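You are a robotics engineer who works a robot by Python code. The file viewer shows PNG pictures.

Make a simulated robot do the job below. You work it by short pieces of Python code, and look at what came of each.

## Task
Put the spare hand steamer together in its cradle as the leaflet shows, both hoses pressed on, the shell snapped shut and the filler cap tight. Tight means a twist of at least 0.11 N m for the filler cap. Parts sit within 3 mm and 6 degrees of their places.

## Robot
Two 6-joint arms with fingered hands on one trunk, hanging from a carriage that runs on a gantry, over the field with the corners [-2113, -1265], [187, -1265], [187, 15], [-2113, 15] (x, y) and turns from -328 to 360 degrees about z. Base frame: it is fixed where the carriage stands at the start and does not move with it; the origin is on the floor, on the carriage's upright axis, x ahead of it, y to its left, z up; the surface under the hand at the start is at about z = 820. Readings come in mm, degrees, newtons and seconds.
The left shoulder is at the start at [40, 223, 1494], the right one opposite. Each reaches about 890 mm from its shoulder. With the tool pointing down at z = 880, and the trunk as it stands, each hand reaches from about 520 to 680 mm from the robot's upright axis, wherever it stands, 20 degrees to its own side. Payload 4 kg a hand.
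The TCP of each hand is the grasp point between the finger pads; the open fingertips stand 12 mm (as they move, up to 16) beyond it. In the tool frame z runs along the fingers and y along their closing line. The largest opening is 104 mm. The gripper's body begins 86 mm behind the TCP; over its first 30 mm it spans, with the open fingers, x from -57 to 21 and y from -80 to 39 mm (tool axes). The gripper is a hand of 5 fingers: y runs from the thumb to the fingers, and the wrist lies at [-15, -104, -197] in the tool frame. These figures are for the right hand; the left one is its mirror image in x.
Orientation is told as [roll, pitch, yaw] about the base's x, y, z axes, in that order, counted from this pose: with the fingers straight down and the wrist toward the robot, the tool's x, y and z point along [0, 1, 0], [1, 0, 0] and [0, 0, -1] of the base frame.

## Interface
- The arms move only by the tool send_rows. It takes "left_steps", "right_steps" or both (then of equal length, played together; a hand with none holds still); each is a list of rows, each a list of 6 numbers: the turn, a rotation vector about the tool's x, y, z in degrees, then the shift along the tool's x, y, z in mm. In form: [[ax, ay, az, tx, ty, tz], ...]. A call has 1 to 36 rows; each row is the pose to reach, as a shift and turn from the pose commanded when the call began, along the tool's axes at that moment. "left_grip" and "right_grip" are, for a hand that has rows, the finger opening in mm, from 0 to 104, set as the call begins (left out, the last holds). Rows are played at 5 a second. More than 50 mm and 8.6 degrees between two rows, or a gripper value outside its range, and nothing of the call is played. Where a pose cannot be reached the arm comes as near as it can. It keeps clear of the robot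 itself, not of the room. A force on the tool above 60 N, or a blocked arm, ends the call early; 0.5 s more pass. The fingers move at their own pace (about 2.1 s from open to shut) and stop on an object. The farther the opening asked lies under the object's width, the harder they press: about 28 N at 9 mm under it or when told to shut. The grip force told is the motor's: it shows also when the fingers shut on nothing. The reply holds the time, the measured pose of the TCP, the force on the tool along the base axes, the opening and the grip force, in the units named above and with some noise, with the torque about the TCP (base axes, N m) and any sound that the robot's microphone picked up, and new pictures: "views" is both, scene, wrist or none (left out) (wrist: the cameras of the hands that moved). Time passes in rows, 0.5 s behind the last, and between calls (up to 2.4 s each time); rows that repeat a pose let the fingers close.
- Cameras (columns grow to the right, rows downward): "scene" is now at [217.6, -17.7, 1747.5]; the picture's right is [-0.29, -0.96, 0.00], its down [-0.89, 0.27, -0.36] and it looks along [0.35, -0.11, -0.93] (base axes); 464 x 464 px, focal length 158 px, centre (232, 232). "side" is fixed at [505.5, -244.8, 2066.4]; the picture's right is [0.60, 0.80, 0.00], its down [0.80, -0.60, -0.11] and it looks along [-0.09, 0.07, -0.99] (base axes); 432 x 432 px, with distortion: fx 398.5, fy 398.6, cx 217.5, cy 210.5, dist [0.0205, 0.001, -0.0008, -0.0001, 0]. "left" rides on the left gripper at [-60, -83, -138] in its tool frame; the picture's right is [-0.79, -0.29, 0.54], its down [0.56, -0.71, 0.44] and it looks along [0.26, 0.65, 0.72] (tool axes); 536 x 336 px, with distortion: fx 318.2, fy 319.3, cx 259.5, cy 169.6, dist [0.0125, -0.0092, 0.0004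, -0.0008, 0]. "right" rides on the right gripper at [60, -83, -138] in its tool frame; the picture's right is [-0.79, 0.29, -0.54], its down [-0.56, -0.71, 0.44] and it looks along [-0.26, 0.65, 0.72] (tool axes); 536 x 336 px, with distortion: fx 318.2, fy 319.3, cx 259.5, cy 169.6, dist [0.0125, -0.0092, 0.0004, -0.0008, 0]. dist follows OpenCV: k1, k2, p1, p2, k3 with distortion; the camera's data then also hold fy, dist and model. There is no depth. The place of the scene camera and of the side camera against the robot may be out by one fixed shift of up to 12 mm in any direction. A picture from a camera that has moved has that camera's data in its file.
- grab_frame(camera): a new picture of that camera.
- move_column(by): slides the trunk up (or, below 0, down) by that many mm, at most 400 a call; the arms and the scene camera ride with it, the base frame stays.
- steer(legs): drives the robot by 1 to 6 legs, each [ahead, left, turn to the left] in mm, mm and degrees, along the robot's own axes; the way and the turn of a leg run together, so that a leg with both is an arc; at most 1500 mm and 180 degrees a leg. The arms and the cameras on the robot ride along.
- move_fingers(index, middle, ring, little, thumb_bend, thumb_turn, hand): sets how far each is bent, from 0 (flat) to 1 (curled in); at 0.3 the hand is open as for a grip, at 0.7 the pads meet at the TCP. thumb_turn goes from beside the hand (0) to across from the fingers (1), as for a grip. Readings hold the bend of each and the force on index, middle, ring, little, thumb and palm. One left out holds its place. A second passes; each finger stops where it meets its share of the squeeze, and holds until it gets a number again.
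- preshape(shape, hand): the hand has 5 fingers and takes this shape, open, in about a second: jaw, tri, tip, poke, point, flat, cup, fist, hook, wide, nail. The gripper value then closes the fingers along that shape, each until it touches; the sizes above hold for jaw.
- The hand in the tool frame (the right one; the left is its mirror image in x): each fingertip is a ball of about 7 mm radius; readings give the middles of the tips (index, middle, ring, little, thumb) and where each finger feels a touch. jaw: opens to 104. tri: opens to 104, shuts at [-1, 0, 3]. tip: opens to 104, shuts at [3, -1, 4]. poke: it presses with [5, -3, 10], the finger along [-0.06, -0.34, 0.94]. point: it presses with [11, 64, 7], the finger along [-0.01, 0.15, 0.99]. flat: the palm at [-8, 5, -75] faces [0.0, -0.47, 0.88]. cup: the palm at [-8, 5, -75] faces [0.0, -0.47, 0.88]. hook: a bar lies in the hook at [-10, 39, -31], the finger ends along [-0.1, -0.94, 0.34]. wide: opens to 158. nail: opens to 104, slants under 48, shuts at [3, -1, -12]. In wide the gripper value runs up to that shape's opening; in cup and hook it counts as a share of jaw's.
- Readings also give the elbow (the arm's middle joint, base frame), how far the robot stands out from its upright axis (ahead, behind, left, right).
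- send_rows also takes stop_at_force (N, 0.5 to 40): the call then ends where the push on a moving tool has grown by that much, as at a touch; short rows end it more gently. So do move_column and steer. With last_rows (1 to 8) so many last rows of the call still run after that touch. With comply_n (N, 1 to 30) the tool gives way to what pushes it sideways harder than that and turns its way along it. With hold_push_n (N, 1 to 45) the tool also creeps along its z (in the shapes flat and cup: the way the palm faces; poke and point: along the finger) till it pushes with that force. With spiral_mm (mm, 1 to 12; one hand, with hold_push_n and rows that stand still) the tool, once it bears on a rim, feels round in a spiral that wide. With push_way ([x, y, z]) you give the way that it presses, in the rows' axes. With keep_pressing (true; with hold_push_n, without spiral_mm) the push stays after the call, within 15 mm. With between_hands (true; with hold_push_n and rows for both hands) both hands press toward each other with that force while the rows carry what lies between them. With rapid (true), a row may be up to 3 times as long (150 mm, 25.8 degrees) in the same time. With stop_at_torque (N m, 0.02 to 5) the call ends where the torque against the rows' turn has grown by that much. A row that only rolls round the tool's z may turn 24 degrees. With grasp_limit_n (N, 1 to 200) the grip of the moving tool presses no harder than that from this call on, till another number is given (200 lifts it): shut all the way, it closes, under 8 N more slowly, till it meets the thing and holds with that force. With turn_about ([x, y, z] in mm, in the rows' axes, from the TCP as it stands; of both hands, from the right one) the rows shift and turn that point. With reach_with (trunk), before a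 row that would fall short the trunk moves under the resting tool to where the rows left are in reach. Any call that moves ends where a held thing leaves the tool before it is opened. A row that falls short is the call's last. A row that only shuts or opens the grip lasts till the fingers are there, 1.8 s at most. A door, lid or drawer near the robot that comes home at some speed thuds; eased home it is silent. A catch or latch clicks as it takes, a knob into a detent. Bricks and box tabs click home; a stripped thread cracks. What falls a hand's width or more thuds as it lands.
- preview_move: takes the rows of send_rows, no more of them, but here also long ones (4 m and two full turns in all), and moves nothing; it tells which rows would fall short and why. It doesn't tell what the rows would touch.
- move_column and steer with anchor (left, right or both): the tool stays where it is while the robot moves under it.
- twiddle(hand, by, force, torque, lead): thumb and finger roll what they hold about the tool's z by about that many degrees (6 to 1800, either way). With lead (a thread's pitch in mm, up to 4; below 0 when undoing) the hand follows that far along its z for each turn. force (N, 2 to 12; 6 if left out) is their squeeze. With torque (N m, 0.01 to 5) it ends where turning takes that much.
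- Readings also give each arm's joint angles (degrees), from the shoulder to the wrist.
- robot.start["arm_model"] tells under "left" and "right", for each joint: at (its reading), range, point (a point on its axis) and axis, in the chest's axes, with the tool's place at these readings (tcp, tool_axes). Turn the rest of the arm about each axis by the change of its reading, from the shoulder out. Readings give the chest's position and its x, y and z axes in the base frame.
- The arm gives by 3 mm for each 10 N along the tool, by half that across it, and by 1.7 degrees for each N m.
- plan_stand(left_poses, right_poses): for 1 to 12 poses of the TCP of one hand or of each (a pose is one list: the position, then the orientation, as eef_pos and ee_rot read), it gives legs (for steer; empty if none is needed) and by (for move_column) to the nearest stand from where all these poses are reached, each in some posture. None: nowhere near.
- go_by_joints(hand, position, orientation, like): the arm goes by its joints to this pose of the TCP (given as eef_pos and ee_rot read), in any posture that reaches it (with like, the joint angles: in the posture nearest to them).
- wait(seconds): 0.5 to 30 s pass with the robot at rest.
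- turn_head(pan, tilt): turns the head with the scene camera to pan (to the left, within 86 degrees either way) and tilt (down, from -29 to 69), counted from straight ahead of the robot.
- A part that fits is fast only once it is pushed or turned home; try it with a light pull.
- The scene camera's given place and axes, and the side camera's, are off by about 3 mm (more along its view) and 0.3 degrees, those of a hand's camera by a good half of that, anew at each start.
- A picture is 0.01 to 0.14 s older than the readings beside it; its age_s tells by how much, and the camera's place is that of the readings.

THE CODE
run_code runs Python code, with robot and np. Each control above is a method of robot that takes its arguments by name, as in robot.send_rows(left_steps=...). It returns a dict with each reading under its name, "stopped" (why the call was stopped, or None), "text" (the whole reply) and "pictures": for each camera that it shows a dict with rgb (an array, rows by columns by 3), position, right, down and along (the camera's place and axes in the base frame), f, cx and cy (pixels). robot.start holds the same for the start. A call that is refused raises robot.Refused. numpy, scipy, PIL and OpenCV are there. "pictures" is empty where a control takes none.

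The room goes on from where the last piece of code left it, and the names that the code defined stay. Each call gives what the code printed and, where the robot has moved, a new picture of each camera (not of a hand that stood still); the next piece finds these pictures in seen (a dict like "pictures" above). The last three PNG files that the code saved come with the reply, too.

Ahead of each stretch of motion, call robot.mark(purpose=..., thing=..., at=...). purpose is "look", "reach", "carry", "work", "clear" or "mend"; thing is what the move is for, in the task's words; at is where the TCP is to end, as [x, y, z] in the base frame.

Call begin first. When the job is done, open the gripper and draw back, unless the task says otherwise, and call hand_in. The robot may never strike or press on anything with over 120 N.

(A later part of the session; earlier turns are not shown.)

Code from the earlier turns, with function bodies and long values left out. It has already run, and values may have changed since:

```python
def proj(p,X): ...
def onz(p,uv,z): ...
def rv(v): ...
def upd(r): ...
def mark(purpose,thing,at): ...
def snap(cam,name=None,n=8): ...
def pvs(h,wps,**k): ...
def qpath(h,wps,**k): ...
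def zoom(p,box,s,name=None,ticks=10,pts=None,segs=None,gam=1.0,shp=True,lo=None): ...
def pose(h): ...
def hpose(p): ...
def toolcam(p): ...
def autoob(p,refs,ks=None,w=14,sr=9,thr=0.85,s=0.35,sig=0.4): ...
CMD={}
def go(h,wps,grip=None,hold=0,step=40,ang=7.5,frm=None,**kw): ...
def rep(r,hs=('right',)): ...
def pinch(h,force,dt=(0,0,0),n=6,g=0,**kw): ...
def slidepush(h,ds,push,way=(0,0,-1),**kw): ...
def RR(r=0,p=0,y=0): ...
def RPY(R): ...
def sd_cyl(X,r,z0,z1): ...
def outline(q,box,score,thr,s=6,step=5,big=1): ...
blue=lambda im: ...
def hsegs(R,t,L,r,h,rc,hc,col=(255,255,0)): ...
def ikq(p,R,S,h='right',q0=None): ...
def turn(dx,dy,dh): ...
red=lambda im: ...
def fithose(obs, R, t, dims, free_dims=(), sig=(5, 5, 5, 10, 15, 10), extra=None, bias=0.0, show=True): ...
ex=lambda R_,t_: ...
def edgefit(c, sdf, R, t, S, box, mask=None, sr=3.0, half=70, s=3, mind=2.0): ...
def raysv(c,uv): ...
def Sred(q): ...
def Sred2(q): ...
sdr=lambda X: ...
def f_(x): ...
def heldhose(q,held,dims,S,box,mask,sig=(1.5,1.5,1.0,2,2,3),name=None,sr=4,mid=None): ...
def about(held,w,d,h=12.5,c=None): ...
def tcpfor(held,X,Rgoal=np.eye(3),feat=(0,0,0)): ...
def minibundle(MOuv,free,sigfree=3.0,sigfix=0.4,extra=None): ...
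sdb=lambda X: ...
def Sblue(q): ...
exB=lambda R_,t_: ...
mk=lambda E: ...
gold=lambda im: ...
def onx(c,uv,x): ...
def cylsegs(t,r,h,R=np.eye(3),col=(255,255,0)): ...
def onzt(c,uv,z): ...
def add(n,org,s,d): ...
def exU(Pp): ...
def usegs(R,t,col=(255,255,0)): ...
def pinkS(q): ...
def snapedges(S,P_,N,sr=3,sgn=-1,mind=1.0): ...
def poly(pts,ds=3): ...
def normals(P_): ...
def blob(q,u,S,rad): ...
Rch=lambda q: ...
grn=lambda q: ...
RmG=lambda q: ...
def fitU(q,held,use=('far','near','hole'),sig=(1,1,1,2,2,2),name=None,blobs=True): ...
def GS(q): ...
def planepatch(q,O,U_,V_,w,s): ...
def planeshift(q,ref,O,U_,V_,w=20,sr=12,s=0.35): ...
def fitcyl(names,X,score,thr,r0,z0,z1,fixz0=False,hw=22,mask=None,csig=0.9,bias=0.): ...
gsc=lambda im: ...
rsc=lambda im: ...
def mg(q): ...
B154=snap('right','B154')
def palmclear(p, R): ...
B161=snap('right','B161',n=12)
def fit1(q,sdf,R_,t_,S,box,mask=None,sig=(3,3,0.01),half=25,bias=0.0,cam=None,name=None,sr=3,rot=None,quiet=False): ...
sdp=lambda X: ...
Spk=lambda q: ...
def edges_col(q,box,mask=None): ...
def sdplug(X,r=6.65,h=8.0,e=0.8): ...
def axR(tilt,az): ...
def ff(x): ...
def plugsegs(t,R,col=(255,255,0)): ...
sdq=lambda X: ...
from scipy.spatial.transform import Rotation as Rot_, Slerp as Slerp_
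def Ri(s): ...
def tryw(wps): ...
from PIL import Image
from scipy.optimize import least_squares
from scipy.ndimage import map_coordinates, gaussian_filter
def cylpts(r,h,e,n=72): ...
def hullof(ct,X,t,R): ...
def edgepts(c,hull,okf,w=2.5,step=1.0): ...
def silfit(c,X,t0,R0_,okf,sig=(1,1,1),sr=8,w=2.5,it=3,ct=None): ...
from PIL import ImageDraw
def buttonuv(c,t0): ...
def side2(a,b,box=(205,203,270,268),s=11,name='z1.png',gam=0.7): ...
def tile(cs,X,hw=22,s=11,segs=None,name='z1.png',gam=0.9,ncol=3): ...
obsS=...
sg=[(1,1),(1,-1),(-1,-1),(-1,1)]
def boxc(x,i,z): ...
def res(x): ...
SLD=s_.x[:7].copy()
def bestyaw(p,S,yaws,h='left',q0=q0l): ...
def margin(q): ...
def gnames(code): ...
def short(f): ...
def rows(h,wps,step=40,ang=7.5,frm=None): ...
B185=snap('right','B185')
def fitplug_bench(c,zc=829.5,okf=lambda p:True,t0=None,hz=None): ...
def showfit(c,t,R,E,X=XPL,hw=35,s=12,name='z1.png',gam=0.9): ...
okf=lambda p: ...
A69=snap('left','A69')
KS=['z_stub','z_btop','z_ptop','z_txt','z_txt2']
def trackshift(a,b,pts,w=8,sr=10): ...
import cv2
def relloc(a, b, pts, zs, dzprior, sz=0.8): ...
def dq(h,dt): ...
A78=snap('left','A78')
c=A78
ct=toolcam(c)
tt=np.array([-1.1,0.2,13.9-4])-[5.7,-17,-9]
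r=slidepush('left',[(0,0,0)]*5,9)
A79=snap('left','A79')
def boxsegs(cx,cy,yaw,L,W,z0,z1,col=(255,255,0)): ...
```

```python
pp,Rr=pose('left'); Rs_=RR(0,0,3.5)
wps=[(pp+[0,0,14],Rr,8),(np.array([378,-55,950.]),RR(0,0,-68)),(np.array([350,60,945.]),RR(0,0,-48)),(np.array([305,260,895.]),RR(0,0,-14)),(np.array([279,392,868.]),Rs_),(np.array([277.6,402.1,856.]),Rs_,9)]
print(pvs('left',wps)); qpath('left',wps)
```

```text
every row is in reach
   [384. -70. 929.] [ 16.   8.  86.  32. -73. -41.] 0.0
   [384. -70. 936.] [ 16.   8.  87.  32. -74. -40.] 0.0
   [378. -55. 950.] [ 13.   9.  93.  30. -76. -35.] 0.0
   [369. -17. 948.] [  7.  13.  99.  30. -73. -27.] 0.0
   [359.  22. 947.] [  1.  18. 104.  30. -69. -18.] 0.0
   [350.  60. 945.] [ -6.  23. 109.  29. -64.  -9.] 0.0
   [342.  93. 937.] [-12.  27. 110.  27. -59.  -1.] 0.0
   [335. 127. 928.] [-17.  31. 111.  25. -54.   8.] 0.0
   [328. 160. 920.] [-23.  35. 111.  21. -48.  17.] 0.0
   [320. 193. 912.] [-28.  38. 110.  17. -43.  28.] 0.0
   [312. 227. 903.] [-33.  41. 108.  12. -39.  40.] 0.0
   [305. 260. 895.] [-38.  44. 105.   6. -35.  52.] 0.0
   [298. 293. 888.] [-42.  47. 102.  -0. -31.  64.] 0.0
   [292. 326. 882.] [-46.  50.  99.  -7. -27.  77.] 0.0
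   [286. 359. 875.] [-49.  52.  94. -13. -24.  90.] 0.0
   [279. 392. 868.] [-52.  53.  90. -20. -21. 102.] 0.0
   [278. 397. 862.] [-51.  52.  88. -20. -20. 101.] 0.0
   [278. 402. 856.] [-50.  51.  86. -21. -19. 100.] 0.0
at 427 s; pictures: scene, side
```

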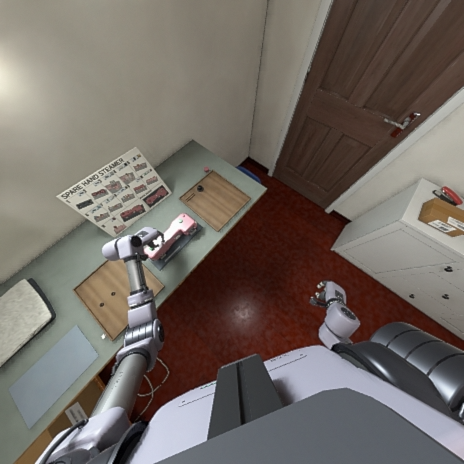

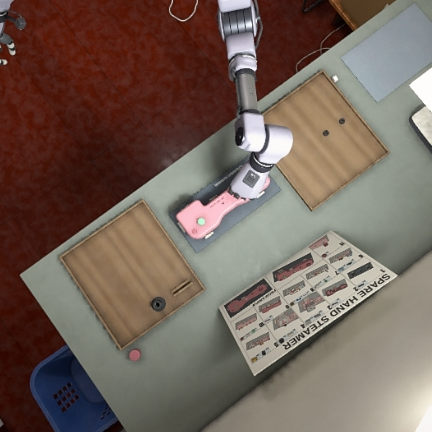

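```python
mark('reach','slider cap',[277.6,402.1,856])
wps=[(pp+[0,0,17],Rr,8),(np.array([378,-55,954.]),RR(0,0,-68)),(np.array([350,60,949.]),RR(0,0,-48)),(np.array([305,260,899.]),RR(0,0,-14)),(np.array([279,395,872.]),Rs_),(np.array([277.6,402.1,860.]),Rs_,9)]
r=go('left',wps,grip=28,hold=1)
A80=snap('left','A80'); c=A80
u,v=proj(c,np.array([277.8,399.1,828]))
zoom(c,(int(u-60),int(v-60),int(u+60),int(v+40)),9,'z1.png',gam=0.9); print(int(u-60),int(v-60))
```

```text
left t 431.3 p [276.8, 403.9, 859.2] rot [0.4, 0.2, 3.8] F [-1.1, -0.3, -0.5] T [0.0, 0.01, -0.02] open 28.3 gf 0.1 ff [0.1, 0.0, 0.0, 0.0, 0.0, 0.0]
237 185
at 431 s; pictures: scene, left, side, z1.png
```

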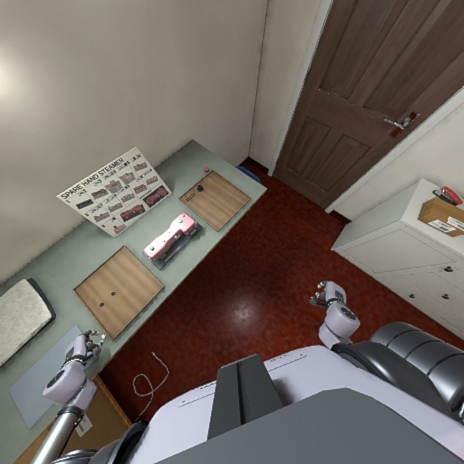

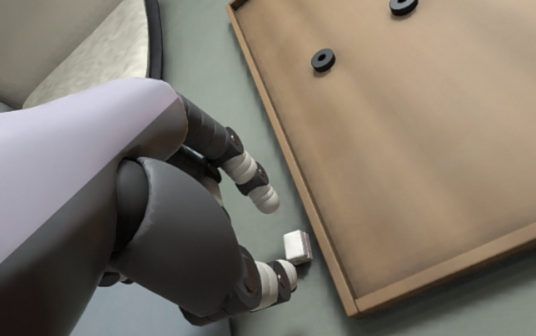

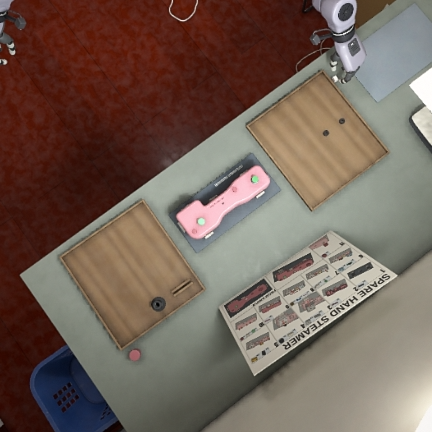

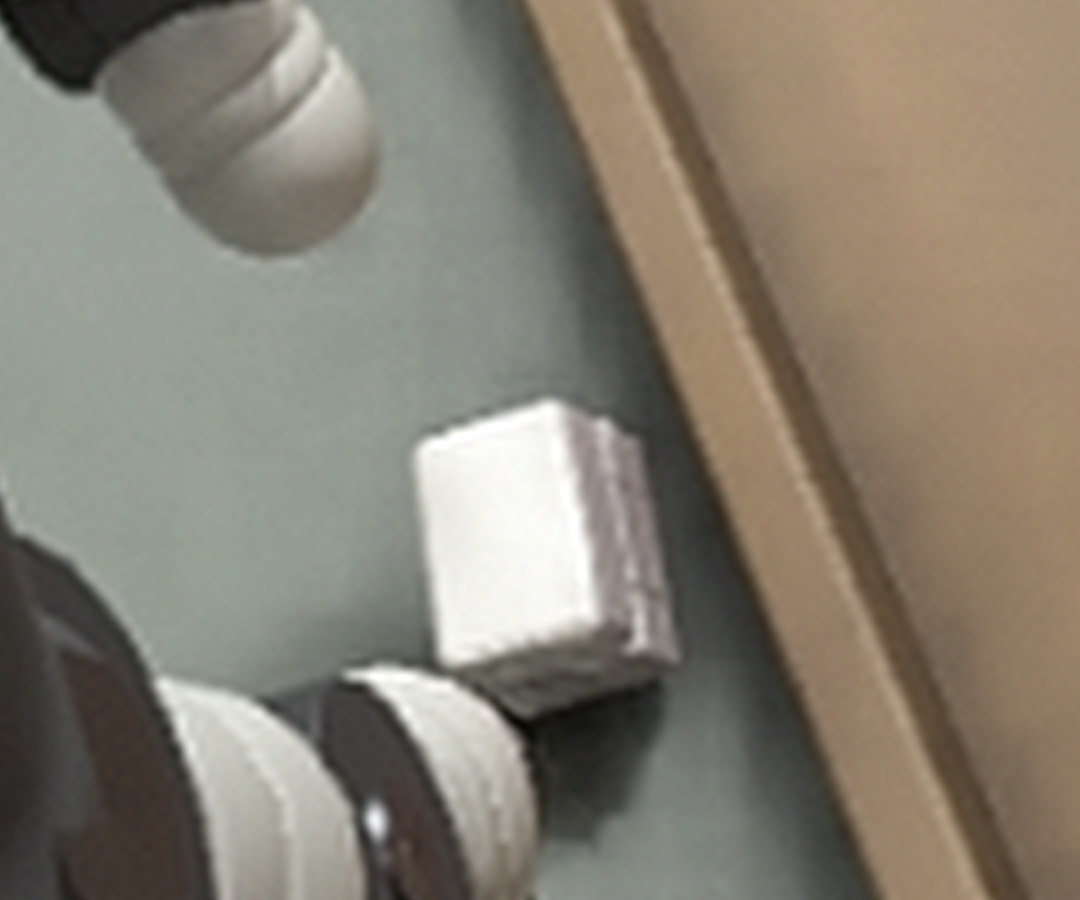

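```python
k=11/9
obsS['A80']=(A80,(237,185),[(413*k,443*k),(558*k,397*k),(605*k,632*k),(440*k,668*k)],[None,(640*k,440*k),(682*k,662*k),(525*k,720*k)])
def resS(x):
    out=[]
    for j,(k_,(q,o,T,B)) in enumerate(obsS.items()):
        dd=x[7+3*j:10+3*j]
        for L,z,s in ((T,x[5],0.5),(B,x[5]-x[6],0.7)):
            for i,e in enumerate(L):
                if e is not None: out+=list((np.array(proj(q,boxc(x,i,z)+dd))-(np.array(o)+np.array(e)/11-0.5))/s)
        out+=list(dd/1.5)
    return np.array(out)
s_=least_squares(resS,np.r_[SLD,np.zeros(3*len(obsS))]); print(s_.x[:7].round(2),np.std(s_.fun).round(2)); print(s_.x[7:].reshape(-1,3).round(1))
C=np.linalg.inv(s_.jac.T@s_.jac); print(np.sqrt(np.diag(C))[:7].round(2))
s2=least_squares(lambda x:np.r_[resS(x),(x[5]-x[6]-821.7)/0.2],s_.x); print(s2.x[:7].round(2),np.std(s2.fun).round(2),s2.x[7:].reshape(-1,3).round(1)[-1], s_.cost,s2.cost)
```

```text
[277.63 399.02  -9.99  15.46  11.78 835.77  10.68] 0.73
[[ 0.2  0.1 -0.1]
 [ 0.4 -0.5 -0.4]
 [-0.6 -0.7 -0.4]
 [ 0.4  0.7  0.1]
 [-0.3 -0.6 -0.1]
 [ 0.7  1.2  1.1]
 [-0.8 -0.2 -0.2]]
[1.16 0.97 0.41 0.22 0.19 2.59 0.34]
[278.85 399.97  -9.99  15.66  11.93 832.57  10.86] 0.73 [-0.7 -0.1  0.2] 28.281036752844482 29.058991656775692
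at 431 s; pictures: none, as the robot has not moved
```

```python
SL=np.array([15.7,11.95,10.9])
def boxpts(L=SL,e=0.5):
    out=[]
    for sx in (-1,1):
        for sy in (-1,1):
            for sz in (-1,1):
                c0=np.array([sx,sy,sz])*(L/2-e)
                for dv in ([1,0,0],[0,1,0],[0,0,1],[.7,.7,0],[.7,0,.7],[0,.7,.7],[.577,.577,.577]): out.append(c0+e*np.array(dv)*[sx,sy,sz])
    return np.array(out)
XSL=boxpts()
def boxwire(t,R,L=SL,col=(255,255,0)):
    V=lambda sx,sy,sz: t+R@(np.array([sx,sy,sz])*L/2)
    top=np.array([V(1,1,1),V(1,-1,1),V(-1,-1,1),V(-1,1,1),V(1,1,1)]); bot=np.array([V(1,1,-1),V(1,-1,-1),V(-1,-1,-1),V(-1,1,-1),V(1,1,-1)])
    return [(top,col),(bot,(0,255,255))]+[(np.array([top[i],bot[i]]),col) for i in range(4)]
print([ (np.shape(a),b) for a,b in plugsegs(np.zeros(3),np.eye(3))][:1])
mark('reach','slider cap',[278,402.8,833])
r=upd(robot.send_rows(left_steps=[[0,0,0,-1.1,1.0,8],[0,0,0,-1.1,1.0,15],[0,0,0,-1.1,1.0,21],[0,0,0,-1.1,1.0,21]],stop_at_force=2)); CMD.clear(); rep(r,('left',))
A81=snap('left','A81'); c=A81
pp,Rr=pose('left'); ct=toolcam(c)
Rsl=Rr.T@rv([0,0,-10]); t0=np.array([-3.0,0.1,pp[2]-827.15])
zoom(ct,(235,195,325,280),11,'z1.png',segs=boxwire(t0,Rsl)); print(t0)
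```

```text
[((25, 3), (255, 255, 0))]
left t 432.7 p [276.5, 402.6, 838.1] rot [0.5, 0.2, 3.8] F [-0.2, -0.7, 0.9] T [-0.01, 0.02, -0.01] open 28.3 gf 0.1 ff [0.1, 0.1, 0.1, 0.1, 0.0, 0.1]
[-3.   0.1 11.2]
at 433 s; pictures: scene, left, side, z1.png
```

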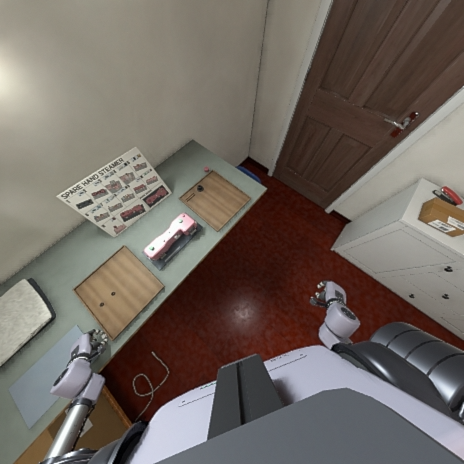

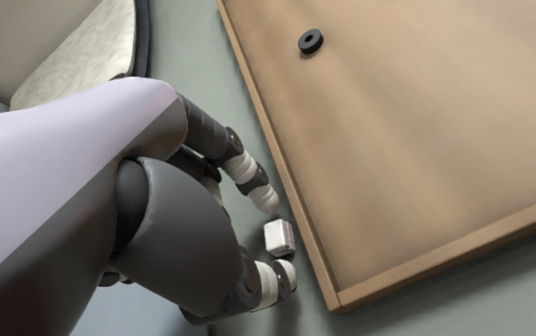

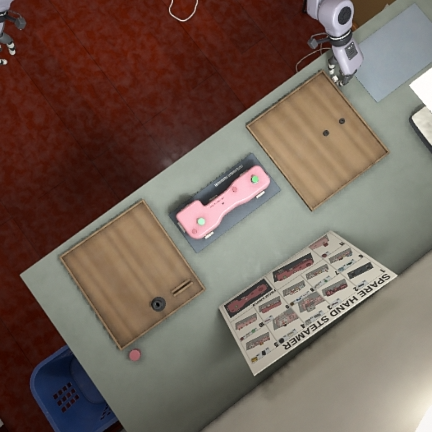

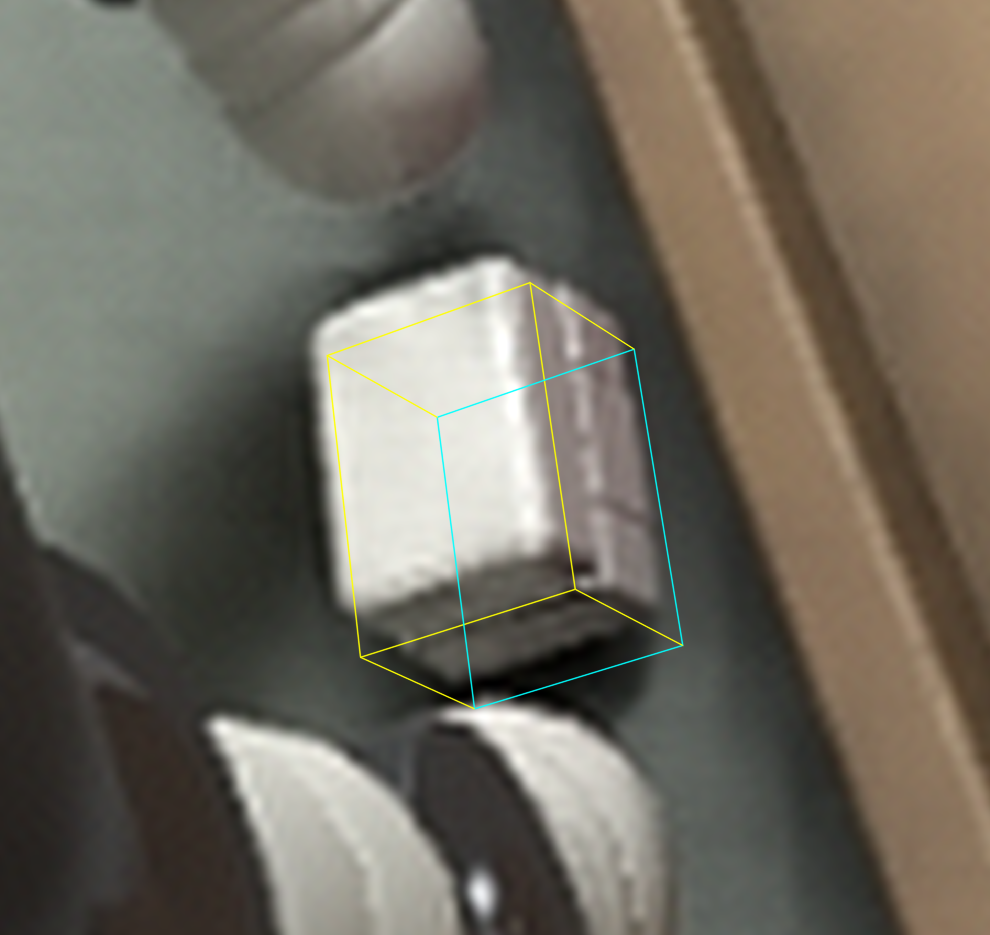

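```python
def fitbox(c,org,s,T,B,t0,R0_,sig=(3,3,0.05),sr=(0.05,0.05,3),L=SL):
    ct=toolcam(c)
    def pr(x): return t0+x[:3], Rot_.from_rotvec(np.radians(x[3:6])).as_matrix()@R0_
    def f(x):
        t,R=pr(x); out=[]
        for Ls,sz in ((T,1),(B,-1)):
            for i,e in enumerate(Ls):
                if e is not None: out+=list((np.array(proj(ct,t+R@(np.array([sg[i][0],sg[i][1],sz])*L/2)))-(np.array(org)+np.array(e)/s-0.5))/0.5)
        return np.r_[out,x[:3]/np.array(sig),x[3:6]/np.array(sr)]
    s_=least_squares(f,np.zeros(6)); t,R=pr(s_.x); print('t',t.round(2),'drot',s_.x[3:].round(1),'rms',np.std(s_.fun).round(2)); return t,R
tS,RS=fitbox(c,(235,195),11,[(310,330),(512,252),(556,555),(341,612)],[None,(618,322),(660,608),(455,682)],t0,Rsl)
d=tS[:2]-[-3.0,0.1]; print(d)
r=upd(robot.send_rows(left_steps=[[0,0,0,d[0],d[1],z] for z in (1.5,3.2,4.4,5.4,6.4,7.4,8.4)],stop_at_force=1.2)); CMD.clear(); rep(r,('left',)); print(r['left_fingertips'],r.get('left_touch'))
A82=snap('left','A82'); c=A82; ct=toolcam(c)
t0=np.array([-3.0,0.1,5.5])
zoom(ct,(235,195,325,280),11,'z1.png',segs=boxwire(t0,RS))
```

```text
t [-2.53  2.56 11.2 ] drot [0.  0.  0.1] rms 0.62
[0.47 2.46]
STOPPED: stopped in row 6 (left hand): the force on the tool changed by as much as was asked; the commanded pose now li
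left t 434.4 p [278.2, 404.1, 832.5] rot [0.5, 0.2, 3.8] F [0.3, 0.6, 0.7] T [-0.01, 0.01, 0.05] open 28.3 gf 0.0 ff [0.1, 0.1, 0.0, 0.0, 0.4, 0.0]
[[-6.7, 20.1, 4.1], [10.4, -4.2, -46.9], [26.2, -7.1, -54.7], [42.5, -10.0, -61.4], [-0.1, -21.9, 2.8]] [None, None, None, None, [-4.1, -25.2, 12.6]]
at 434 s; pictures: scene, left, side, z1.png
```

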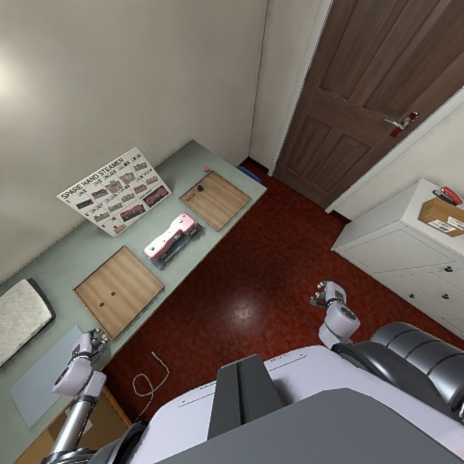

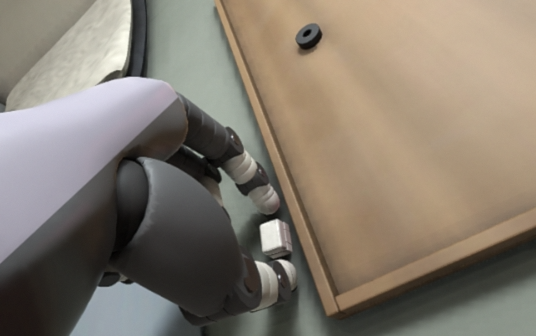

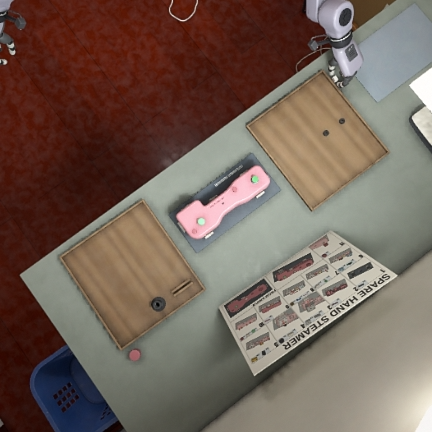

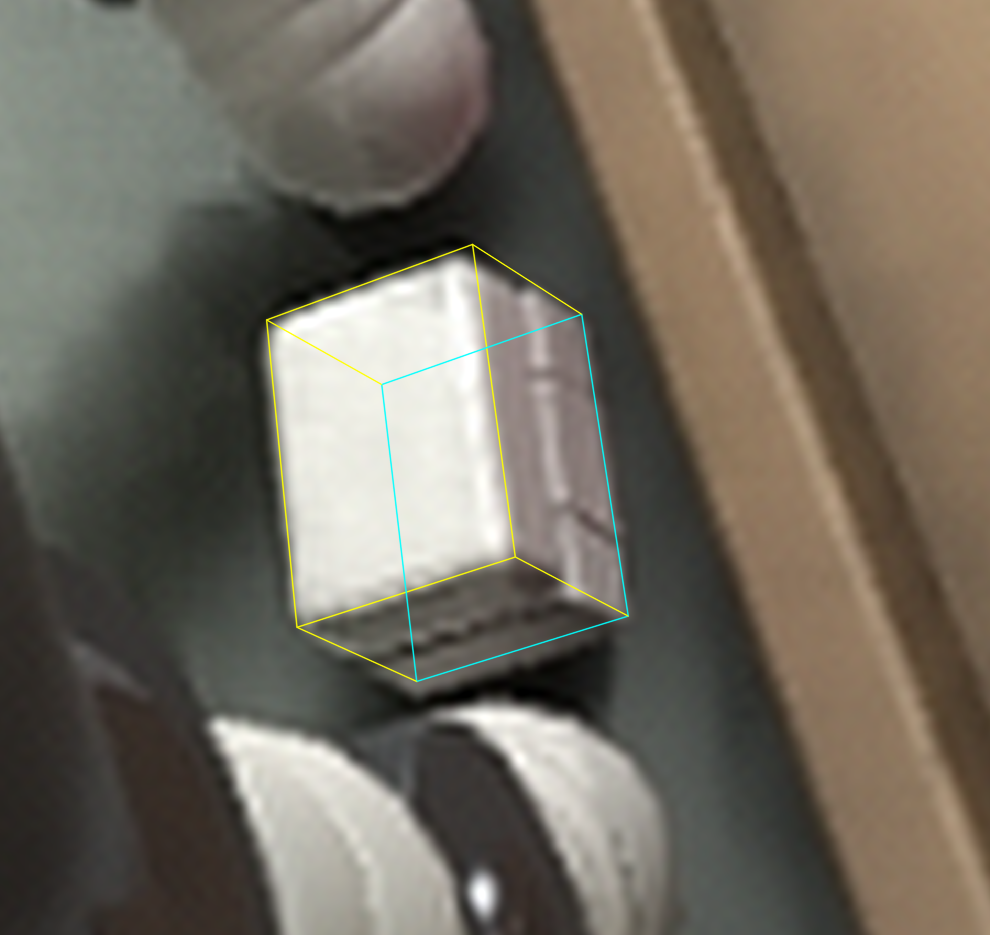

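```python
r=pinch('left',9,n=6); print(r.get('left_touch'))
A83=snap('left','A83'); c=A83; ct=toolcam(c)
zoom(ct,(245,205,310,270),14,'z1.png',segs=boxwire(np.array([-2.8,-0.2,5.5]),RS))
```

```text
left t 436.6 p [278.2, 404.0, 832.4] rot [0.5, 0.2, 3.8] F [-0.5, -0.9, 0.9] T [0.01, 0.01, 0.0] open 11.7 gf 8.4 ff [8.4, 0.0, 0.0, 0.0, 8.4, 0.1]
  tips [[-6.3, 12.8, 4.1], [10.0, -2.8, -57.0], [26.6, -6.2, -64.2], [41.5, -10.1, -69.1], [0.9, -13.0, 2.9]]
[[-4.5, 7.1, 3.8], None, None, None, [-1.8, -6.9, 3.5]]
at 437 s; pictures: scene, left, side, z1.png
```

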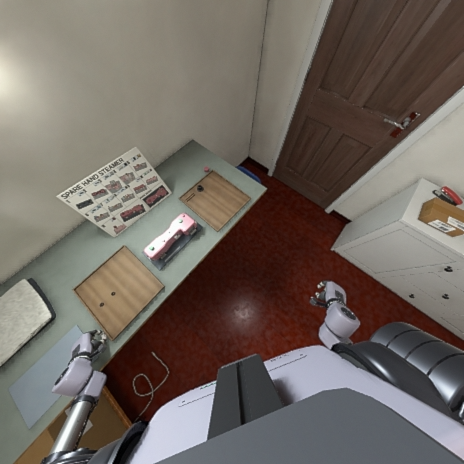

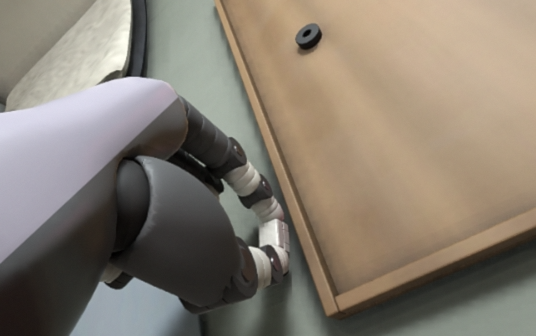

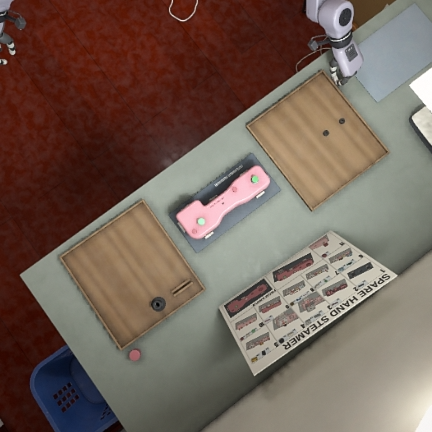

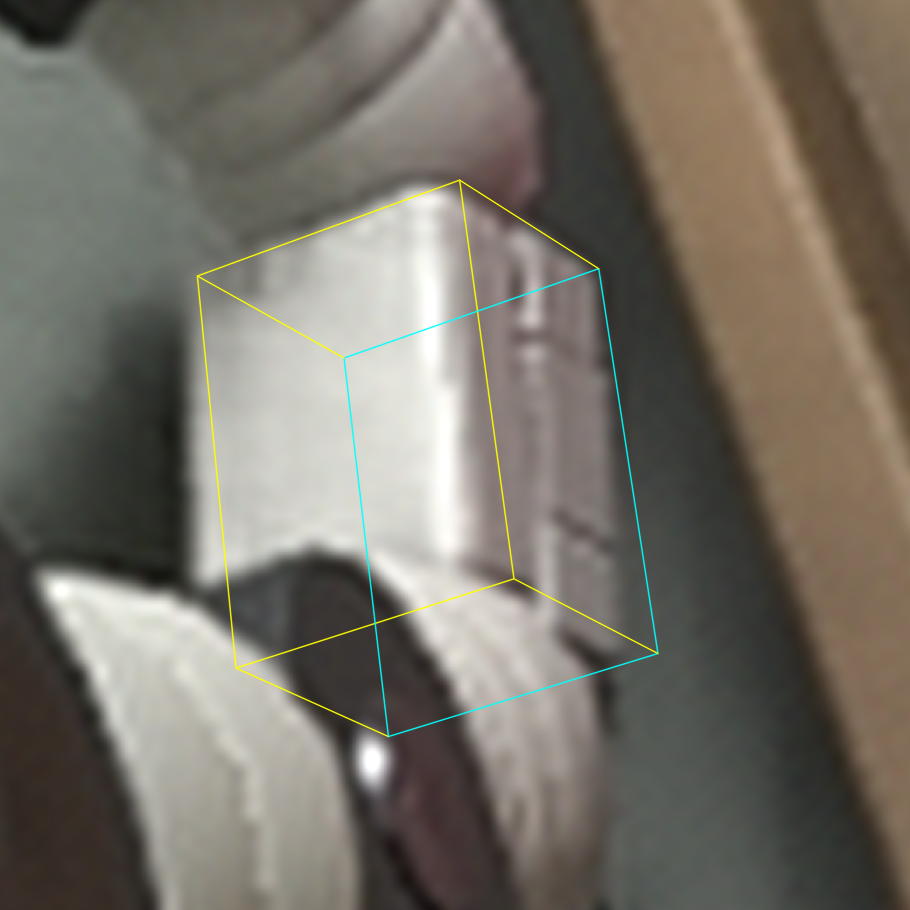

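```python
pp,Rr=pose('left'); Rh=RR(0,0,-72.5)
wps=[(pp+[0,0,26],Rr,10),(np.array([283,375,874.]),RR(0,0,1)),(np.array([308,255,905.]),RR(0,0,-15)),(np.array([355,60,949.]),RR(0,0,-48)),(np.array([385,-65,950.]),RR(0,0,-68)),(np.array([394,-135,941.]),Rh),(np.array([394.5,-138.8,934.]),Rh,8)]
print(pvs('left',wps))
mark('carry','slider cap',[394.5,-138.8,934])
r=go('left',wps,hold=1); print(r.get('left_touch'))
A84=snap('left','A84'); c=A84; ct=toolcam(c)
zoom(ct,(245,205,315,270),14,'z1.png',gam=0.75)
```

```text
every row is in reach
left t 441.2 p [393.9, -141.3, 936.9] rot [0.2, -0.3, -72.5] F [-0.5, 0.7, 0.3] T [-0.02, -0.01, 0.02] open 11.8 gf 8.7 ff [8.3, 0.0, 0.0, 0.1, 8.3, 0.1]
[[-3.9, 7.0, 4.2], None, None, None, [-1.6, -6.9, 3.1]]
at 441 s; pictures: scene, left, side, z1.png
```

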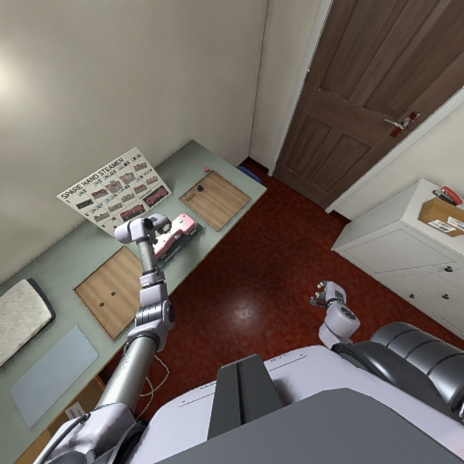

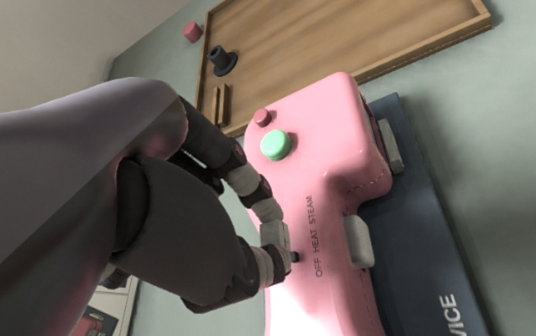

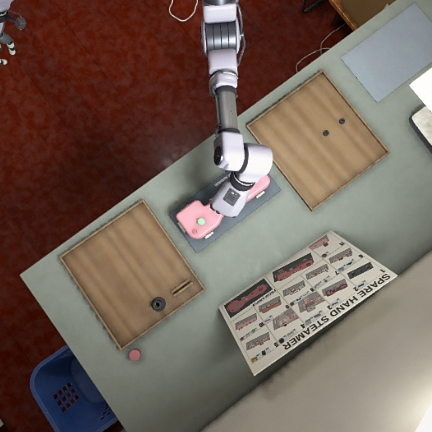

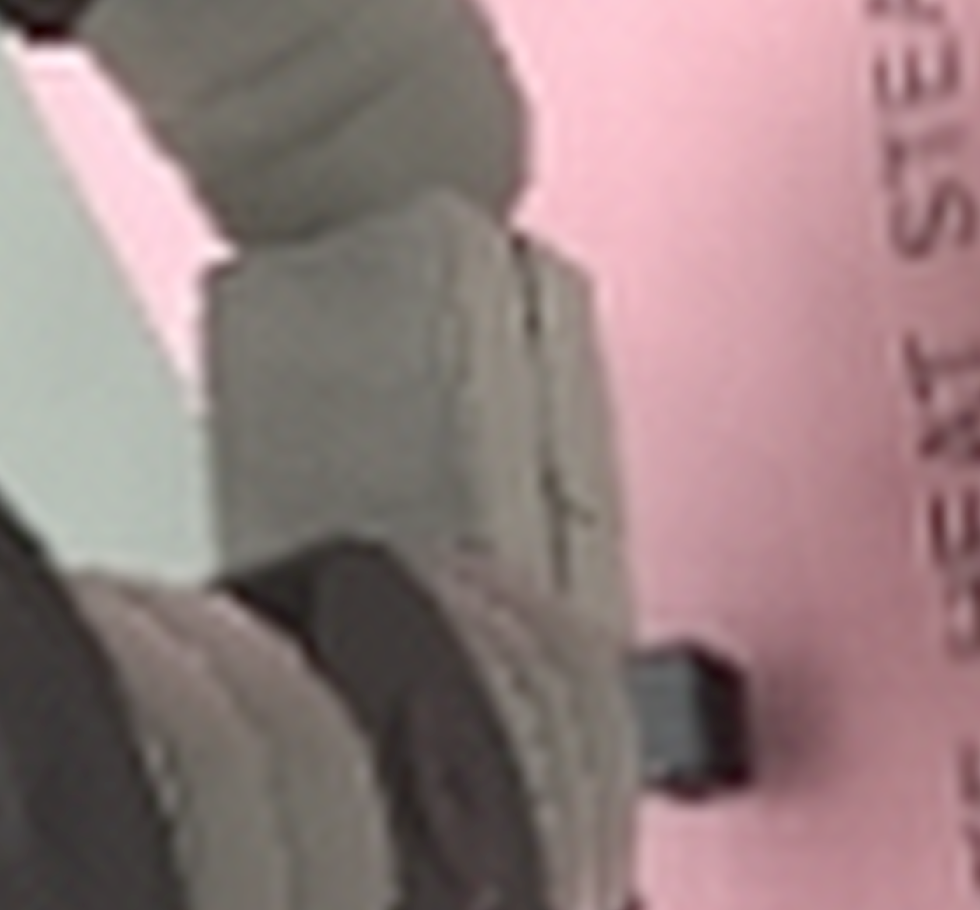

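```python
def silfit6(c,X,t0,R0_,okf,sig=(1,1,1),sr=(3,3,5),w=2.5,it=3):
    ct=toolcam(c); x=np.zeros(6)
    def pr(x): return t0+x[:3], Rot_.from_rotvec(np.radians(x[3:])).as_matrix()@R0_
    for k in range(it):
        hull,_=hullof(ct,X,*pr(x)); E=edgepts(c,hull,okf,w=w if k==0 else 1.5,step=0.7)
        def f(x):
            _,eq=hullof(ct,X,*pr(x)); d=(E@eq[:,:2].T+eq[:,2]).max(1)
            return np.r_[d/0.5,x[:3]/np.array(sig),x[3:]/np.array(sr)]
        x=least_squares(f,x,loss='soft_l1',x_scale=[1,1,1,5,5,5]).x
    t,R=pr(x); print('t',t.round(2),'rot',x[3:].round(1),'rms',np.std(f(x)[:len(E)]*0.5).round(2),len(E))
    return t,R,E
Rg0=Rot_.from_rotvec([0,0,np.radians(4)]).as_matrix()@RS
def oks(p):
    x,y=(p-[245,205]+0.5)*14
    if y>565 and x<600: return False
    if y>620: return False
    if 232<x<410 and y<300: return False
    return True
c=A84
tS,RS2,E=silfit6(c,XSL,np.array([-2.4,-0.1,5.5]),Rg0,oks,sig=(1.5,1,0.1),sr=(2,4,6))
ct=toolcam(c); zoom(ct,(245,205,315,270),14,'z1.png',segs=boxwire(tS,RS2),gam=0.75)
im=Image.open('z1.png').convert('RGB'); d=ImageDraw.Draw(im)
for e in E: x,y=(e-[245,205]+0.5)*14; d.ellipse([x-2,y-2,x+2,y+2],fill=(255,0,0))
im.save('z1.png')
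autoob(c,[A69],ks=KS,thr=0.6,w=9); pL,RL=hpose(c); print(pL,RPY(RL))
Rb_=RL@RS2; print('slider axes in base',Rb_.round(3),RPY(Rb_@np.eye(3)) if False else '', 'yaw',np.degrees(np.arctan2(Rb_[1,0],Rb_[0,0])))
print('bottom centre',pL+RL@(tS-RS2[:,2]*5.45))
zoom(c,(270,235,340,285),14,'z2.png',segs=boxwire(np.array([393.9,-138.5,905.8]),rv([0,0,-90.7]),L=np.array([6,4,4.5])),gam=0.75)
```

```text
t [-2.45  0.03  5.48] rot [ 0.6 -3.3 -2.1] rms 0.2 89
matched ['z_btop', 'z_ptop']
located [-0.93 -0.41 -0.07  0.04 -0.05  0.  ] rms 0.87
[ 394.07 -140.32  937.46] [  0.27  -0.3  -72.56]
slider axes in base [[ 0.03  1.    0.06]
 [-1.    0.03  0.02]
 [ 0.02 -0.06  1.  ]]  yaw -88.3053806280491
bottom centre [ 391.46 -141.2   926.52]
at 441 s; pictures: z1.png, z2.png
```

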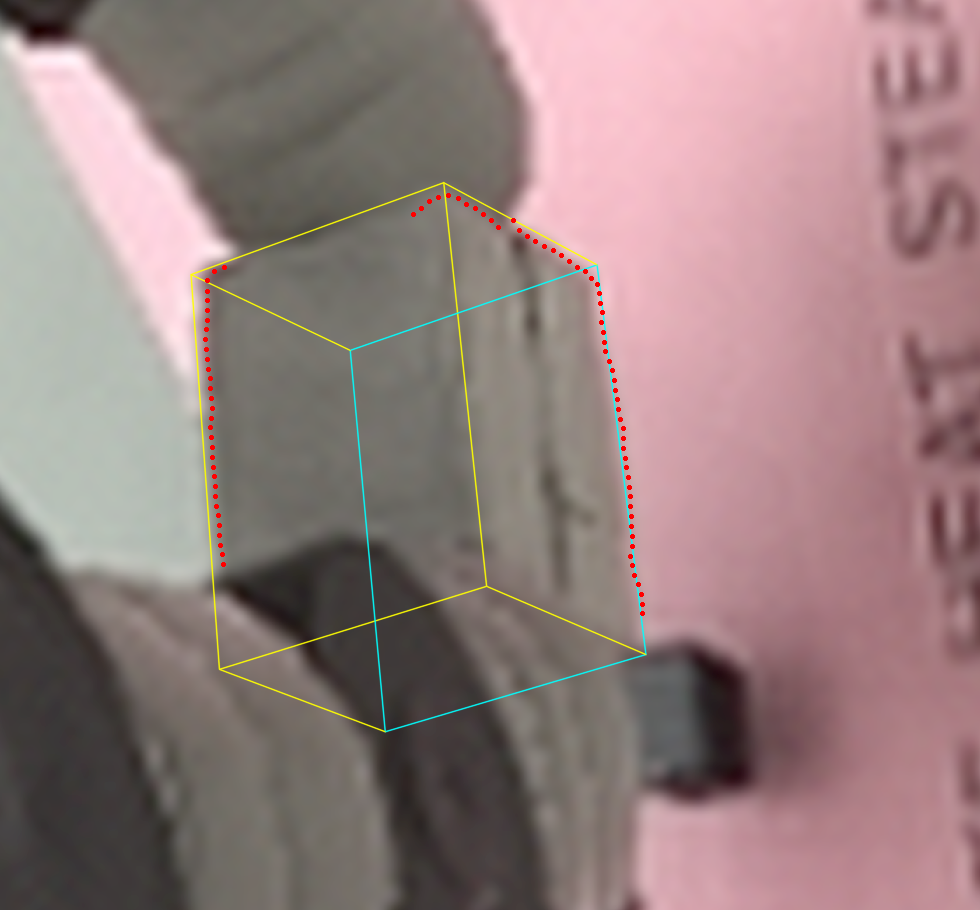

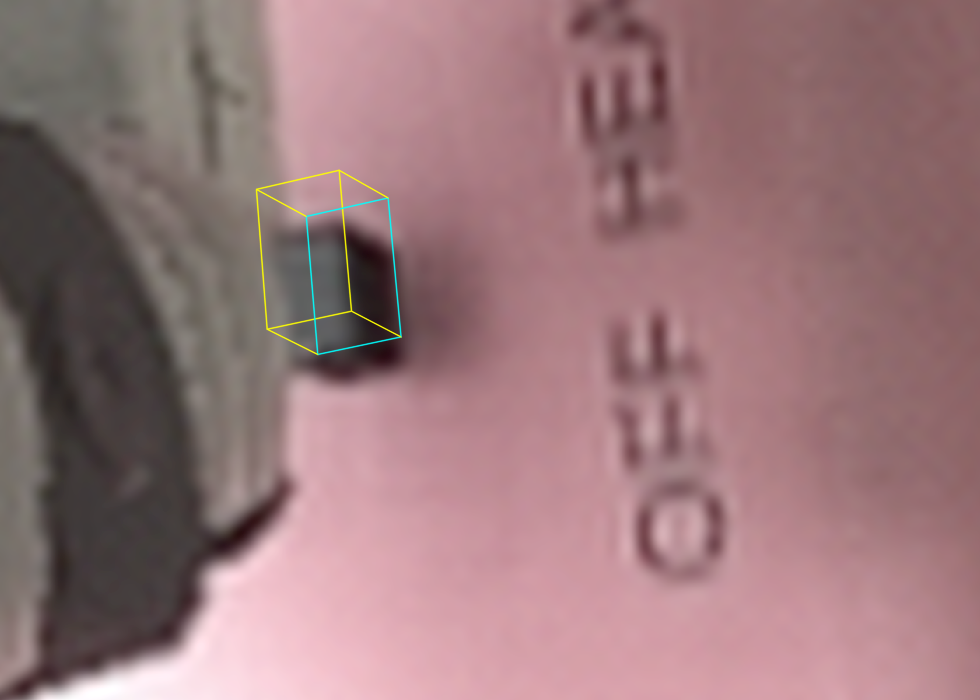

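```python
SB=np.array([5.8,3.9,4.5])
def fitstub(c,org,s,T,B,depth,L=SB,yaw=-90.7):
    pL,RL=hpose(c); R0_=RL.T@rv([0,0,yaw]); t0=RL.T@(np.array([393.9,-138.5,903.55+L[2]/2])-pL); t0[2]=depth-L[2]/2
    return fitbox(c,org,s,T,B,t0,R0_,sig=(5,5,0.02),sr=(0.02,0.02,0.02),L=L)
# corner order: far-left, far-right, near-right, near-left ; far = -y
# size from A69 (14x at 253,151)
def fitsize(views_):
    def f(x):
        out=[]
        for j,(c,org,s,T,B,depth) in enumerate(views_):
            ct=toolcam(c); pL,RL=hpose(c); R=RL.T@rv([0,0,-90.7]); L=x[:3]; t=np.array([x[3+2*j],x[4+2*j],0]); t[2]=depth(t)-L[2]/2
            for Ls,sz in ((T,1),(B,-1)):
                for i,e in enumerate(Ls):
                    if e is not None: out+=list(np.array(proj(ct,t+R@(np.array([sg[i][0],sg[i][1],sz])*L/2)))-(np.array(org)+np.array(e)/s-0.5))
        return np.array(out)
    s_=least_squares(f,np.r_[SB,-10,50,-2,-2]); print(s_.x.round(2),np.std(s_.fun).round(2)); return s_.x
v1=(A69,(253,151),14,[(217,185),(277,162),(284,255),(222,275)],[None,(328,212),(331,298),(270,324)],lambda t:928.04-903.55)
v2=(A84,(270,235),14,[None,(335,218),(347,352),None],[None,(394,248),(404,365),(335,388)],lambda t:937.3-903.55)
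x=fitsize([v1,v2])
pL,RL=hpose(A69); print('stub from A69',pL+RL@np.array([x[3],x[4],24.5]))
pL,RL=hpose(A84); print('stub from A84',pL+RL@np.array([x[5],x[6],33.75]))
SB=x[:3]; tStub=np.array([x[5],x[6],33.75-SB[2]/2])
zoom(toolcam(A84),(275,240,315,275),24,'z2.png',segs=boxwire(tStub,RL.T@rv([0,0,-90.7]),L=SB),gam=0.75)
```

```text
[  5.28   3.37   4.93 -12.12  56.04   0.76  -2.19] 0.2
stub from A69 [ 393.5  -138.67  903.35]
stub from A84 [ 394.34 -138.12  903.7 ]
at 441 s; pictures: z2.png
```

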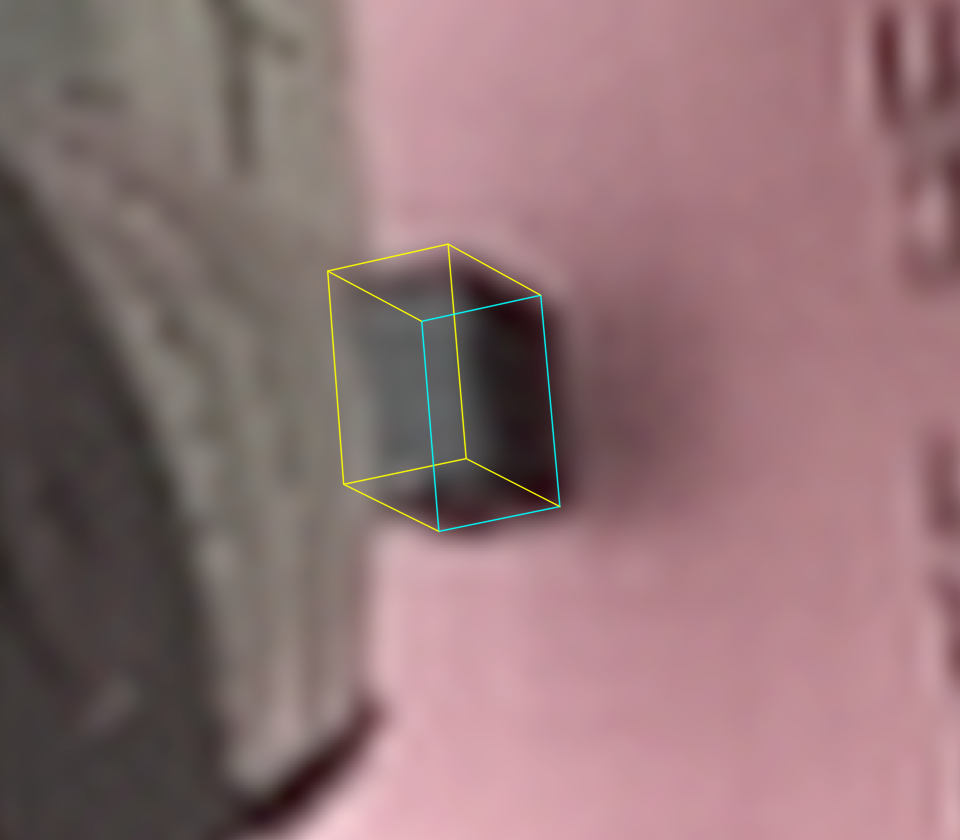

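```python
def gray(c): return cv2.cvtColor(np.clip(c['rgb'],0,255).astype(np.uint8),cv2.COLOR_RGB2GRAY).astype(np.float32)
def relloc2(a,b,pts,zs,x0,depth0,sz=0.8,w=8,sr=7,srot=0.12,it=2):
    # x: pose of hand b in tool frame of a (shift, rotvec deg); zs: heights of the points over the shell top; depth0: shell top in tool z of a
    ca,cb=toolcam(a),toolcam(b); ga,gb=gray(a),gray(b); x=np.array(x0,float); x0=x.copy()
    Ra=hpose(a)[1]; n=Ra.T@np.array([0,0,-1.])
    def back(uv,z):
        X1=onz(ca,uv,10.); X2=onz(ca,uv,50.); s=(depth0-z-n@X1)/(n@(X2-X1)); return X1+s*(X2-X1)
    def pb(X,x): return np.array(proj(cb,Rot_.from_rotvec(np.radians(x[3:])).as_matrix().T@(X-x[:3])))
    for k in range(it):
        ob_=[]
        for (u_,v_),z in zip(pts,zs):
            X=back((u_,v_),z); p0=pb(X,x); J=np.c_[pb(back((u_+1,v_),z),x)-p0,pb(back((u_,v_+1),z),x)-p0]
            g=np.arange(-w,w+.01,0.25); gx,gy=np.meshgrid(g,g); T=map_coordinates(ga,[v_+gy,u_+gx],order=3,mode='nearest').astype(np.float32)
            s_r=sr if k==0 else 2
            g=np.arange(-w-s_r,w+s_r+.01,0.25); gx,gy=np.meshgrid(g,g); I=map_coordinates(gb,[p0[1]+J[1,0]*gx+J[1,1]*gy,p0[0]+J[0,0]*gx+J[0,1]*gy],order=3,mode='nearest').astype(np.float32)
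            m=cv2.matchTemplate(I,T,cv2.TM_CCOEFF_NORMED); _,mx,_,loc=cv2.minMaxLoc(m); dd=np.array(loc)/4-s_r
            if mx>0.75: ob_.append((X,p0+J@dd,mx))
        f=lambda x:np.r_[np.concatenate([(pb(X,x)-uv)/0.25 for X,uv,_ in ob_]),(x[2]-x0[2])/sz,(x[3:]-x0[3:])/srot]
        s=least_squares(f,x,loss='soft_l1'); x=s.x
    print('rel',x.round(2),'n',len(ob_),'rms',(np.std(s.fun[:-4])*0.25).round(2)); return x
def intool(X,x): return Rot_.from_rotvec(np.radians(x[3:])).as_matrix().T@(np.array(X)-x[:3])
ptsB=[(318,268),(315,243),(312,215),(274,145),(262,118),(447,302),(455,326),(346,220),(372,262)]
zsB=[0,0,0,7,6,-73,-73,-17,-25]
r=upd(robot.send_rows(left_steps=[[0,0,1.5,2.5,-1.7,6],[0,0,2.3,3.3,-2.2,11],[0,0,2.3,3.3,-2.2,14.5],[0,0,2.3,3.3,-2.2,14.5]],stop_at_force=3)); CMD.clear(); rep(r,('left',))
A85=snap('left','A85')
x=relloc2(A84,A85,ptsB[:7],zsB[:7],[3.3,-2.2,14.5,0,0,2.3],33.75,srot=0.25)
stubtop=np.array([0.76,-2.19,28.8]); print('stub top in tool',intool(stubtop,x))
zoom(toolcam(A85),(245,205,315,270),14,'z1.png',segs=boxwire(tS,RS2),gam=0.75)
```

```text
left t 442.3 p [394.5, -137.5, 921.5] rot [0.1, -0.2, -74.7] F [0.5, -0.4, 0.8] T [-0.01, 0.0, -0.02] open 11.7 gf 8.9 ff [8.2, 0.1, 0.1, 0.1, 8.2, 0.0]
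rel [ 2.47 -3.39 16.01 -0.14  0.1   2.25] n 5 rms 0.18
stub top in tool [-1.68  1.24 12.79]
at 442 s; pictures: scene, left, side, z1.png
```

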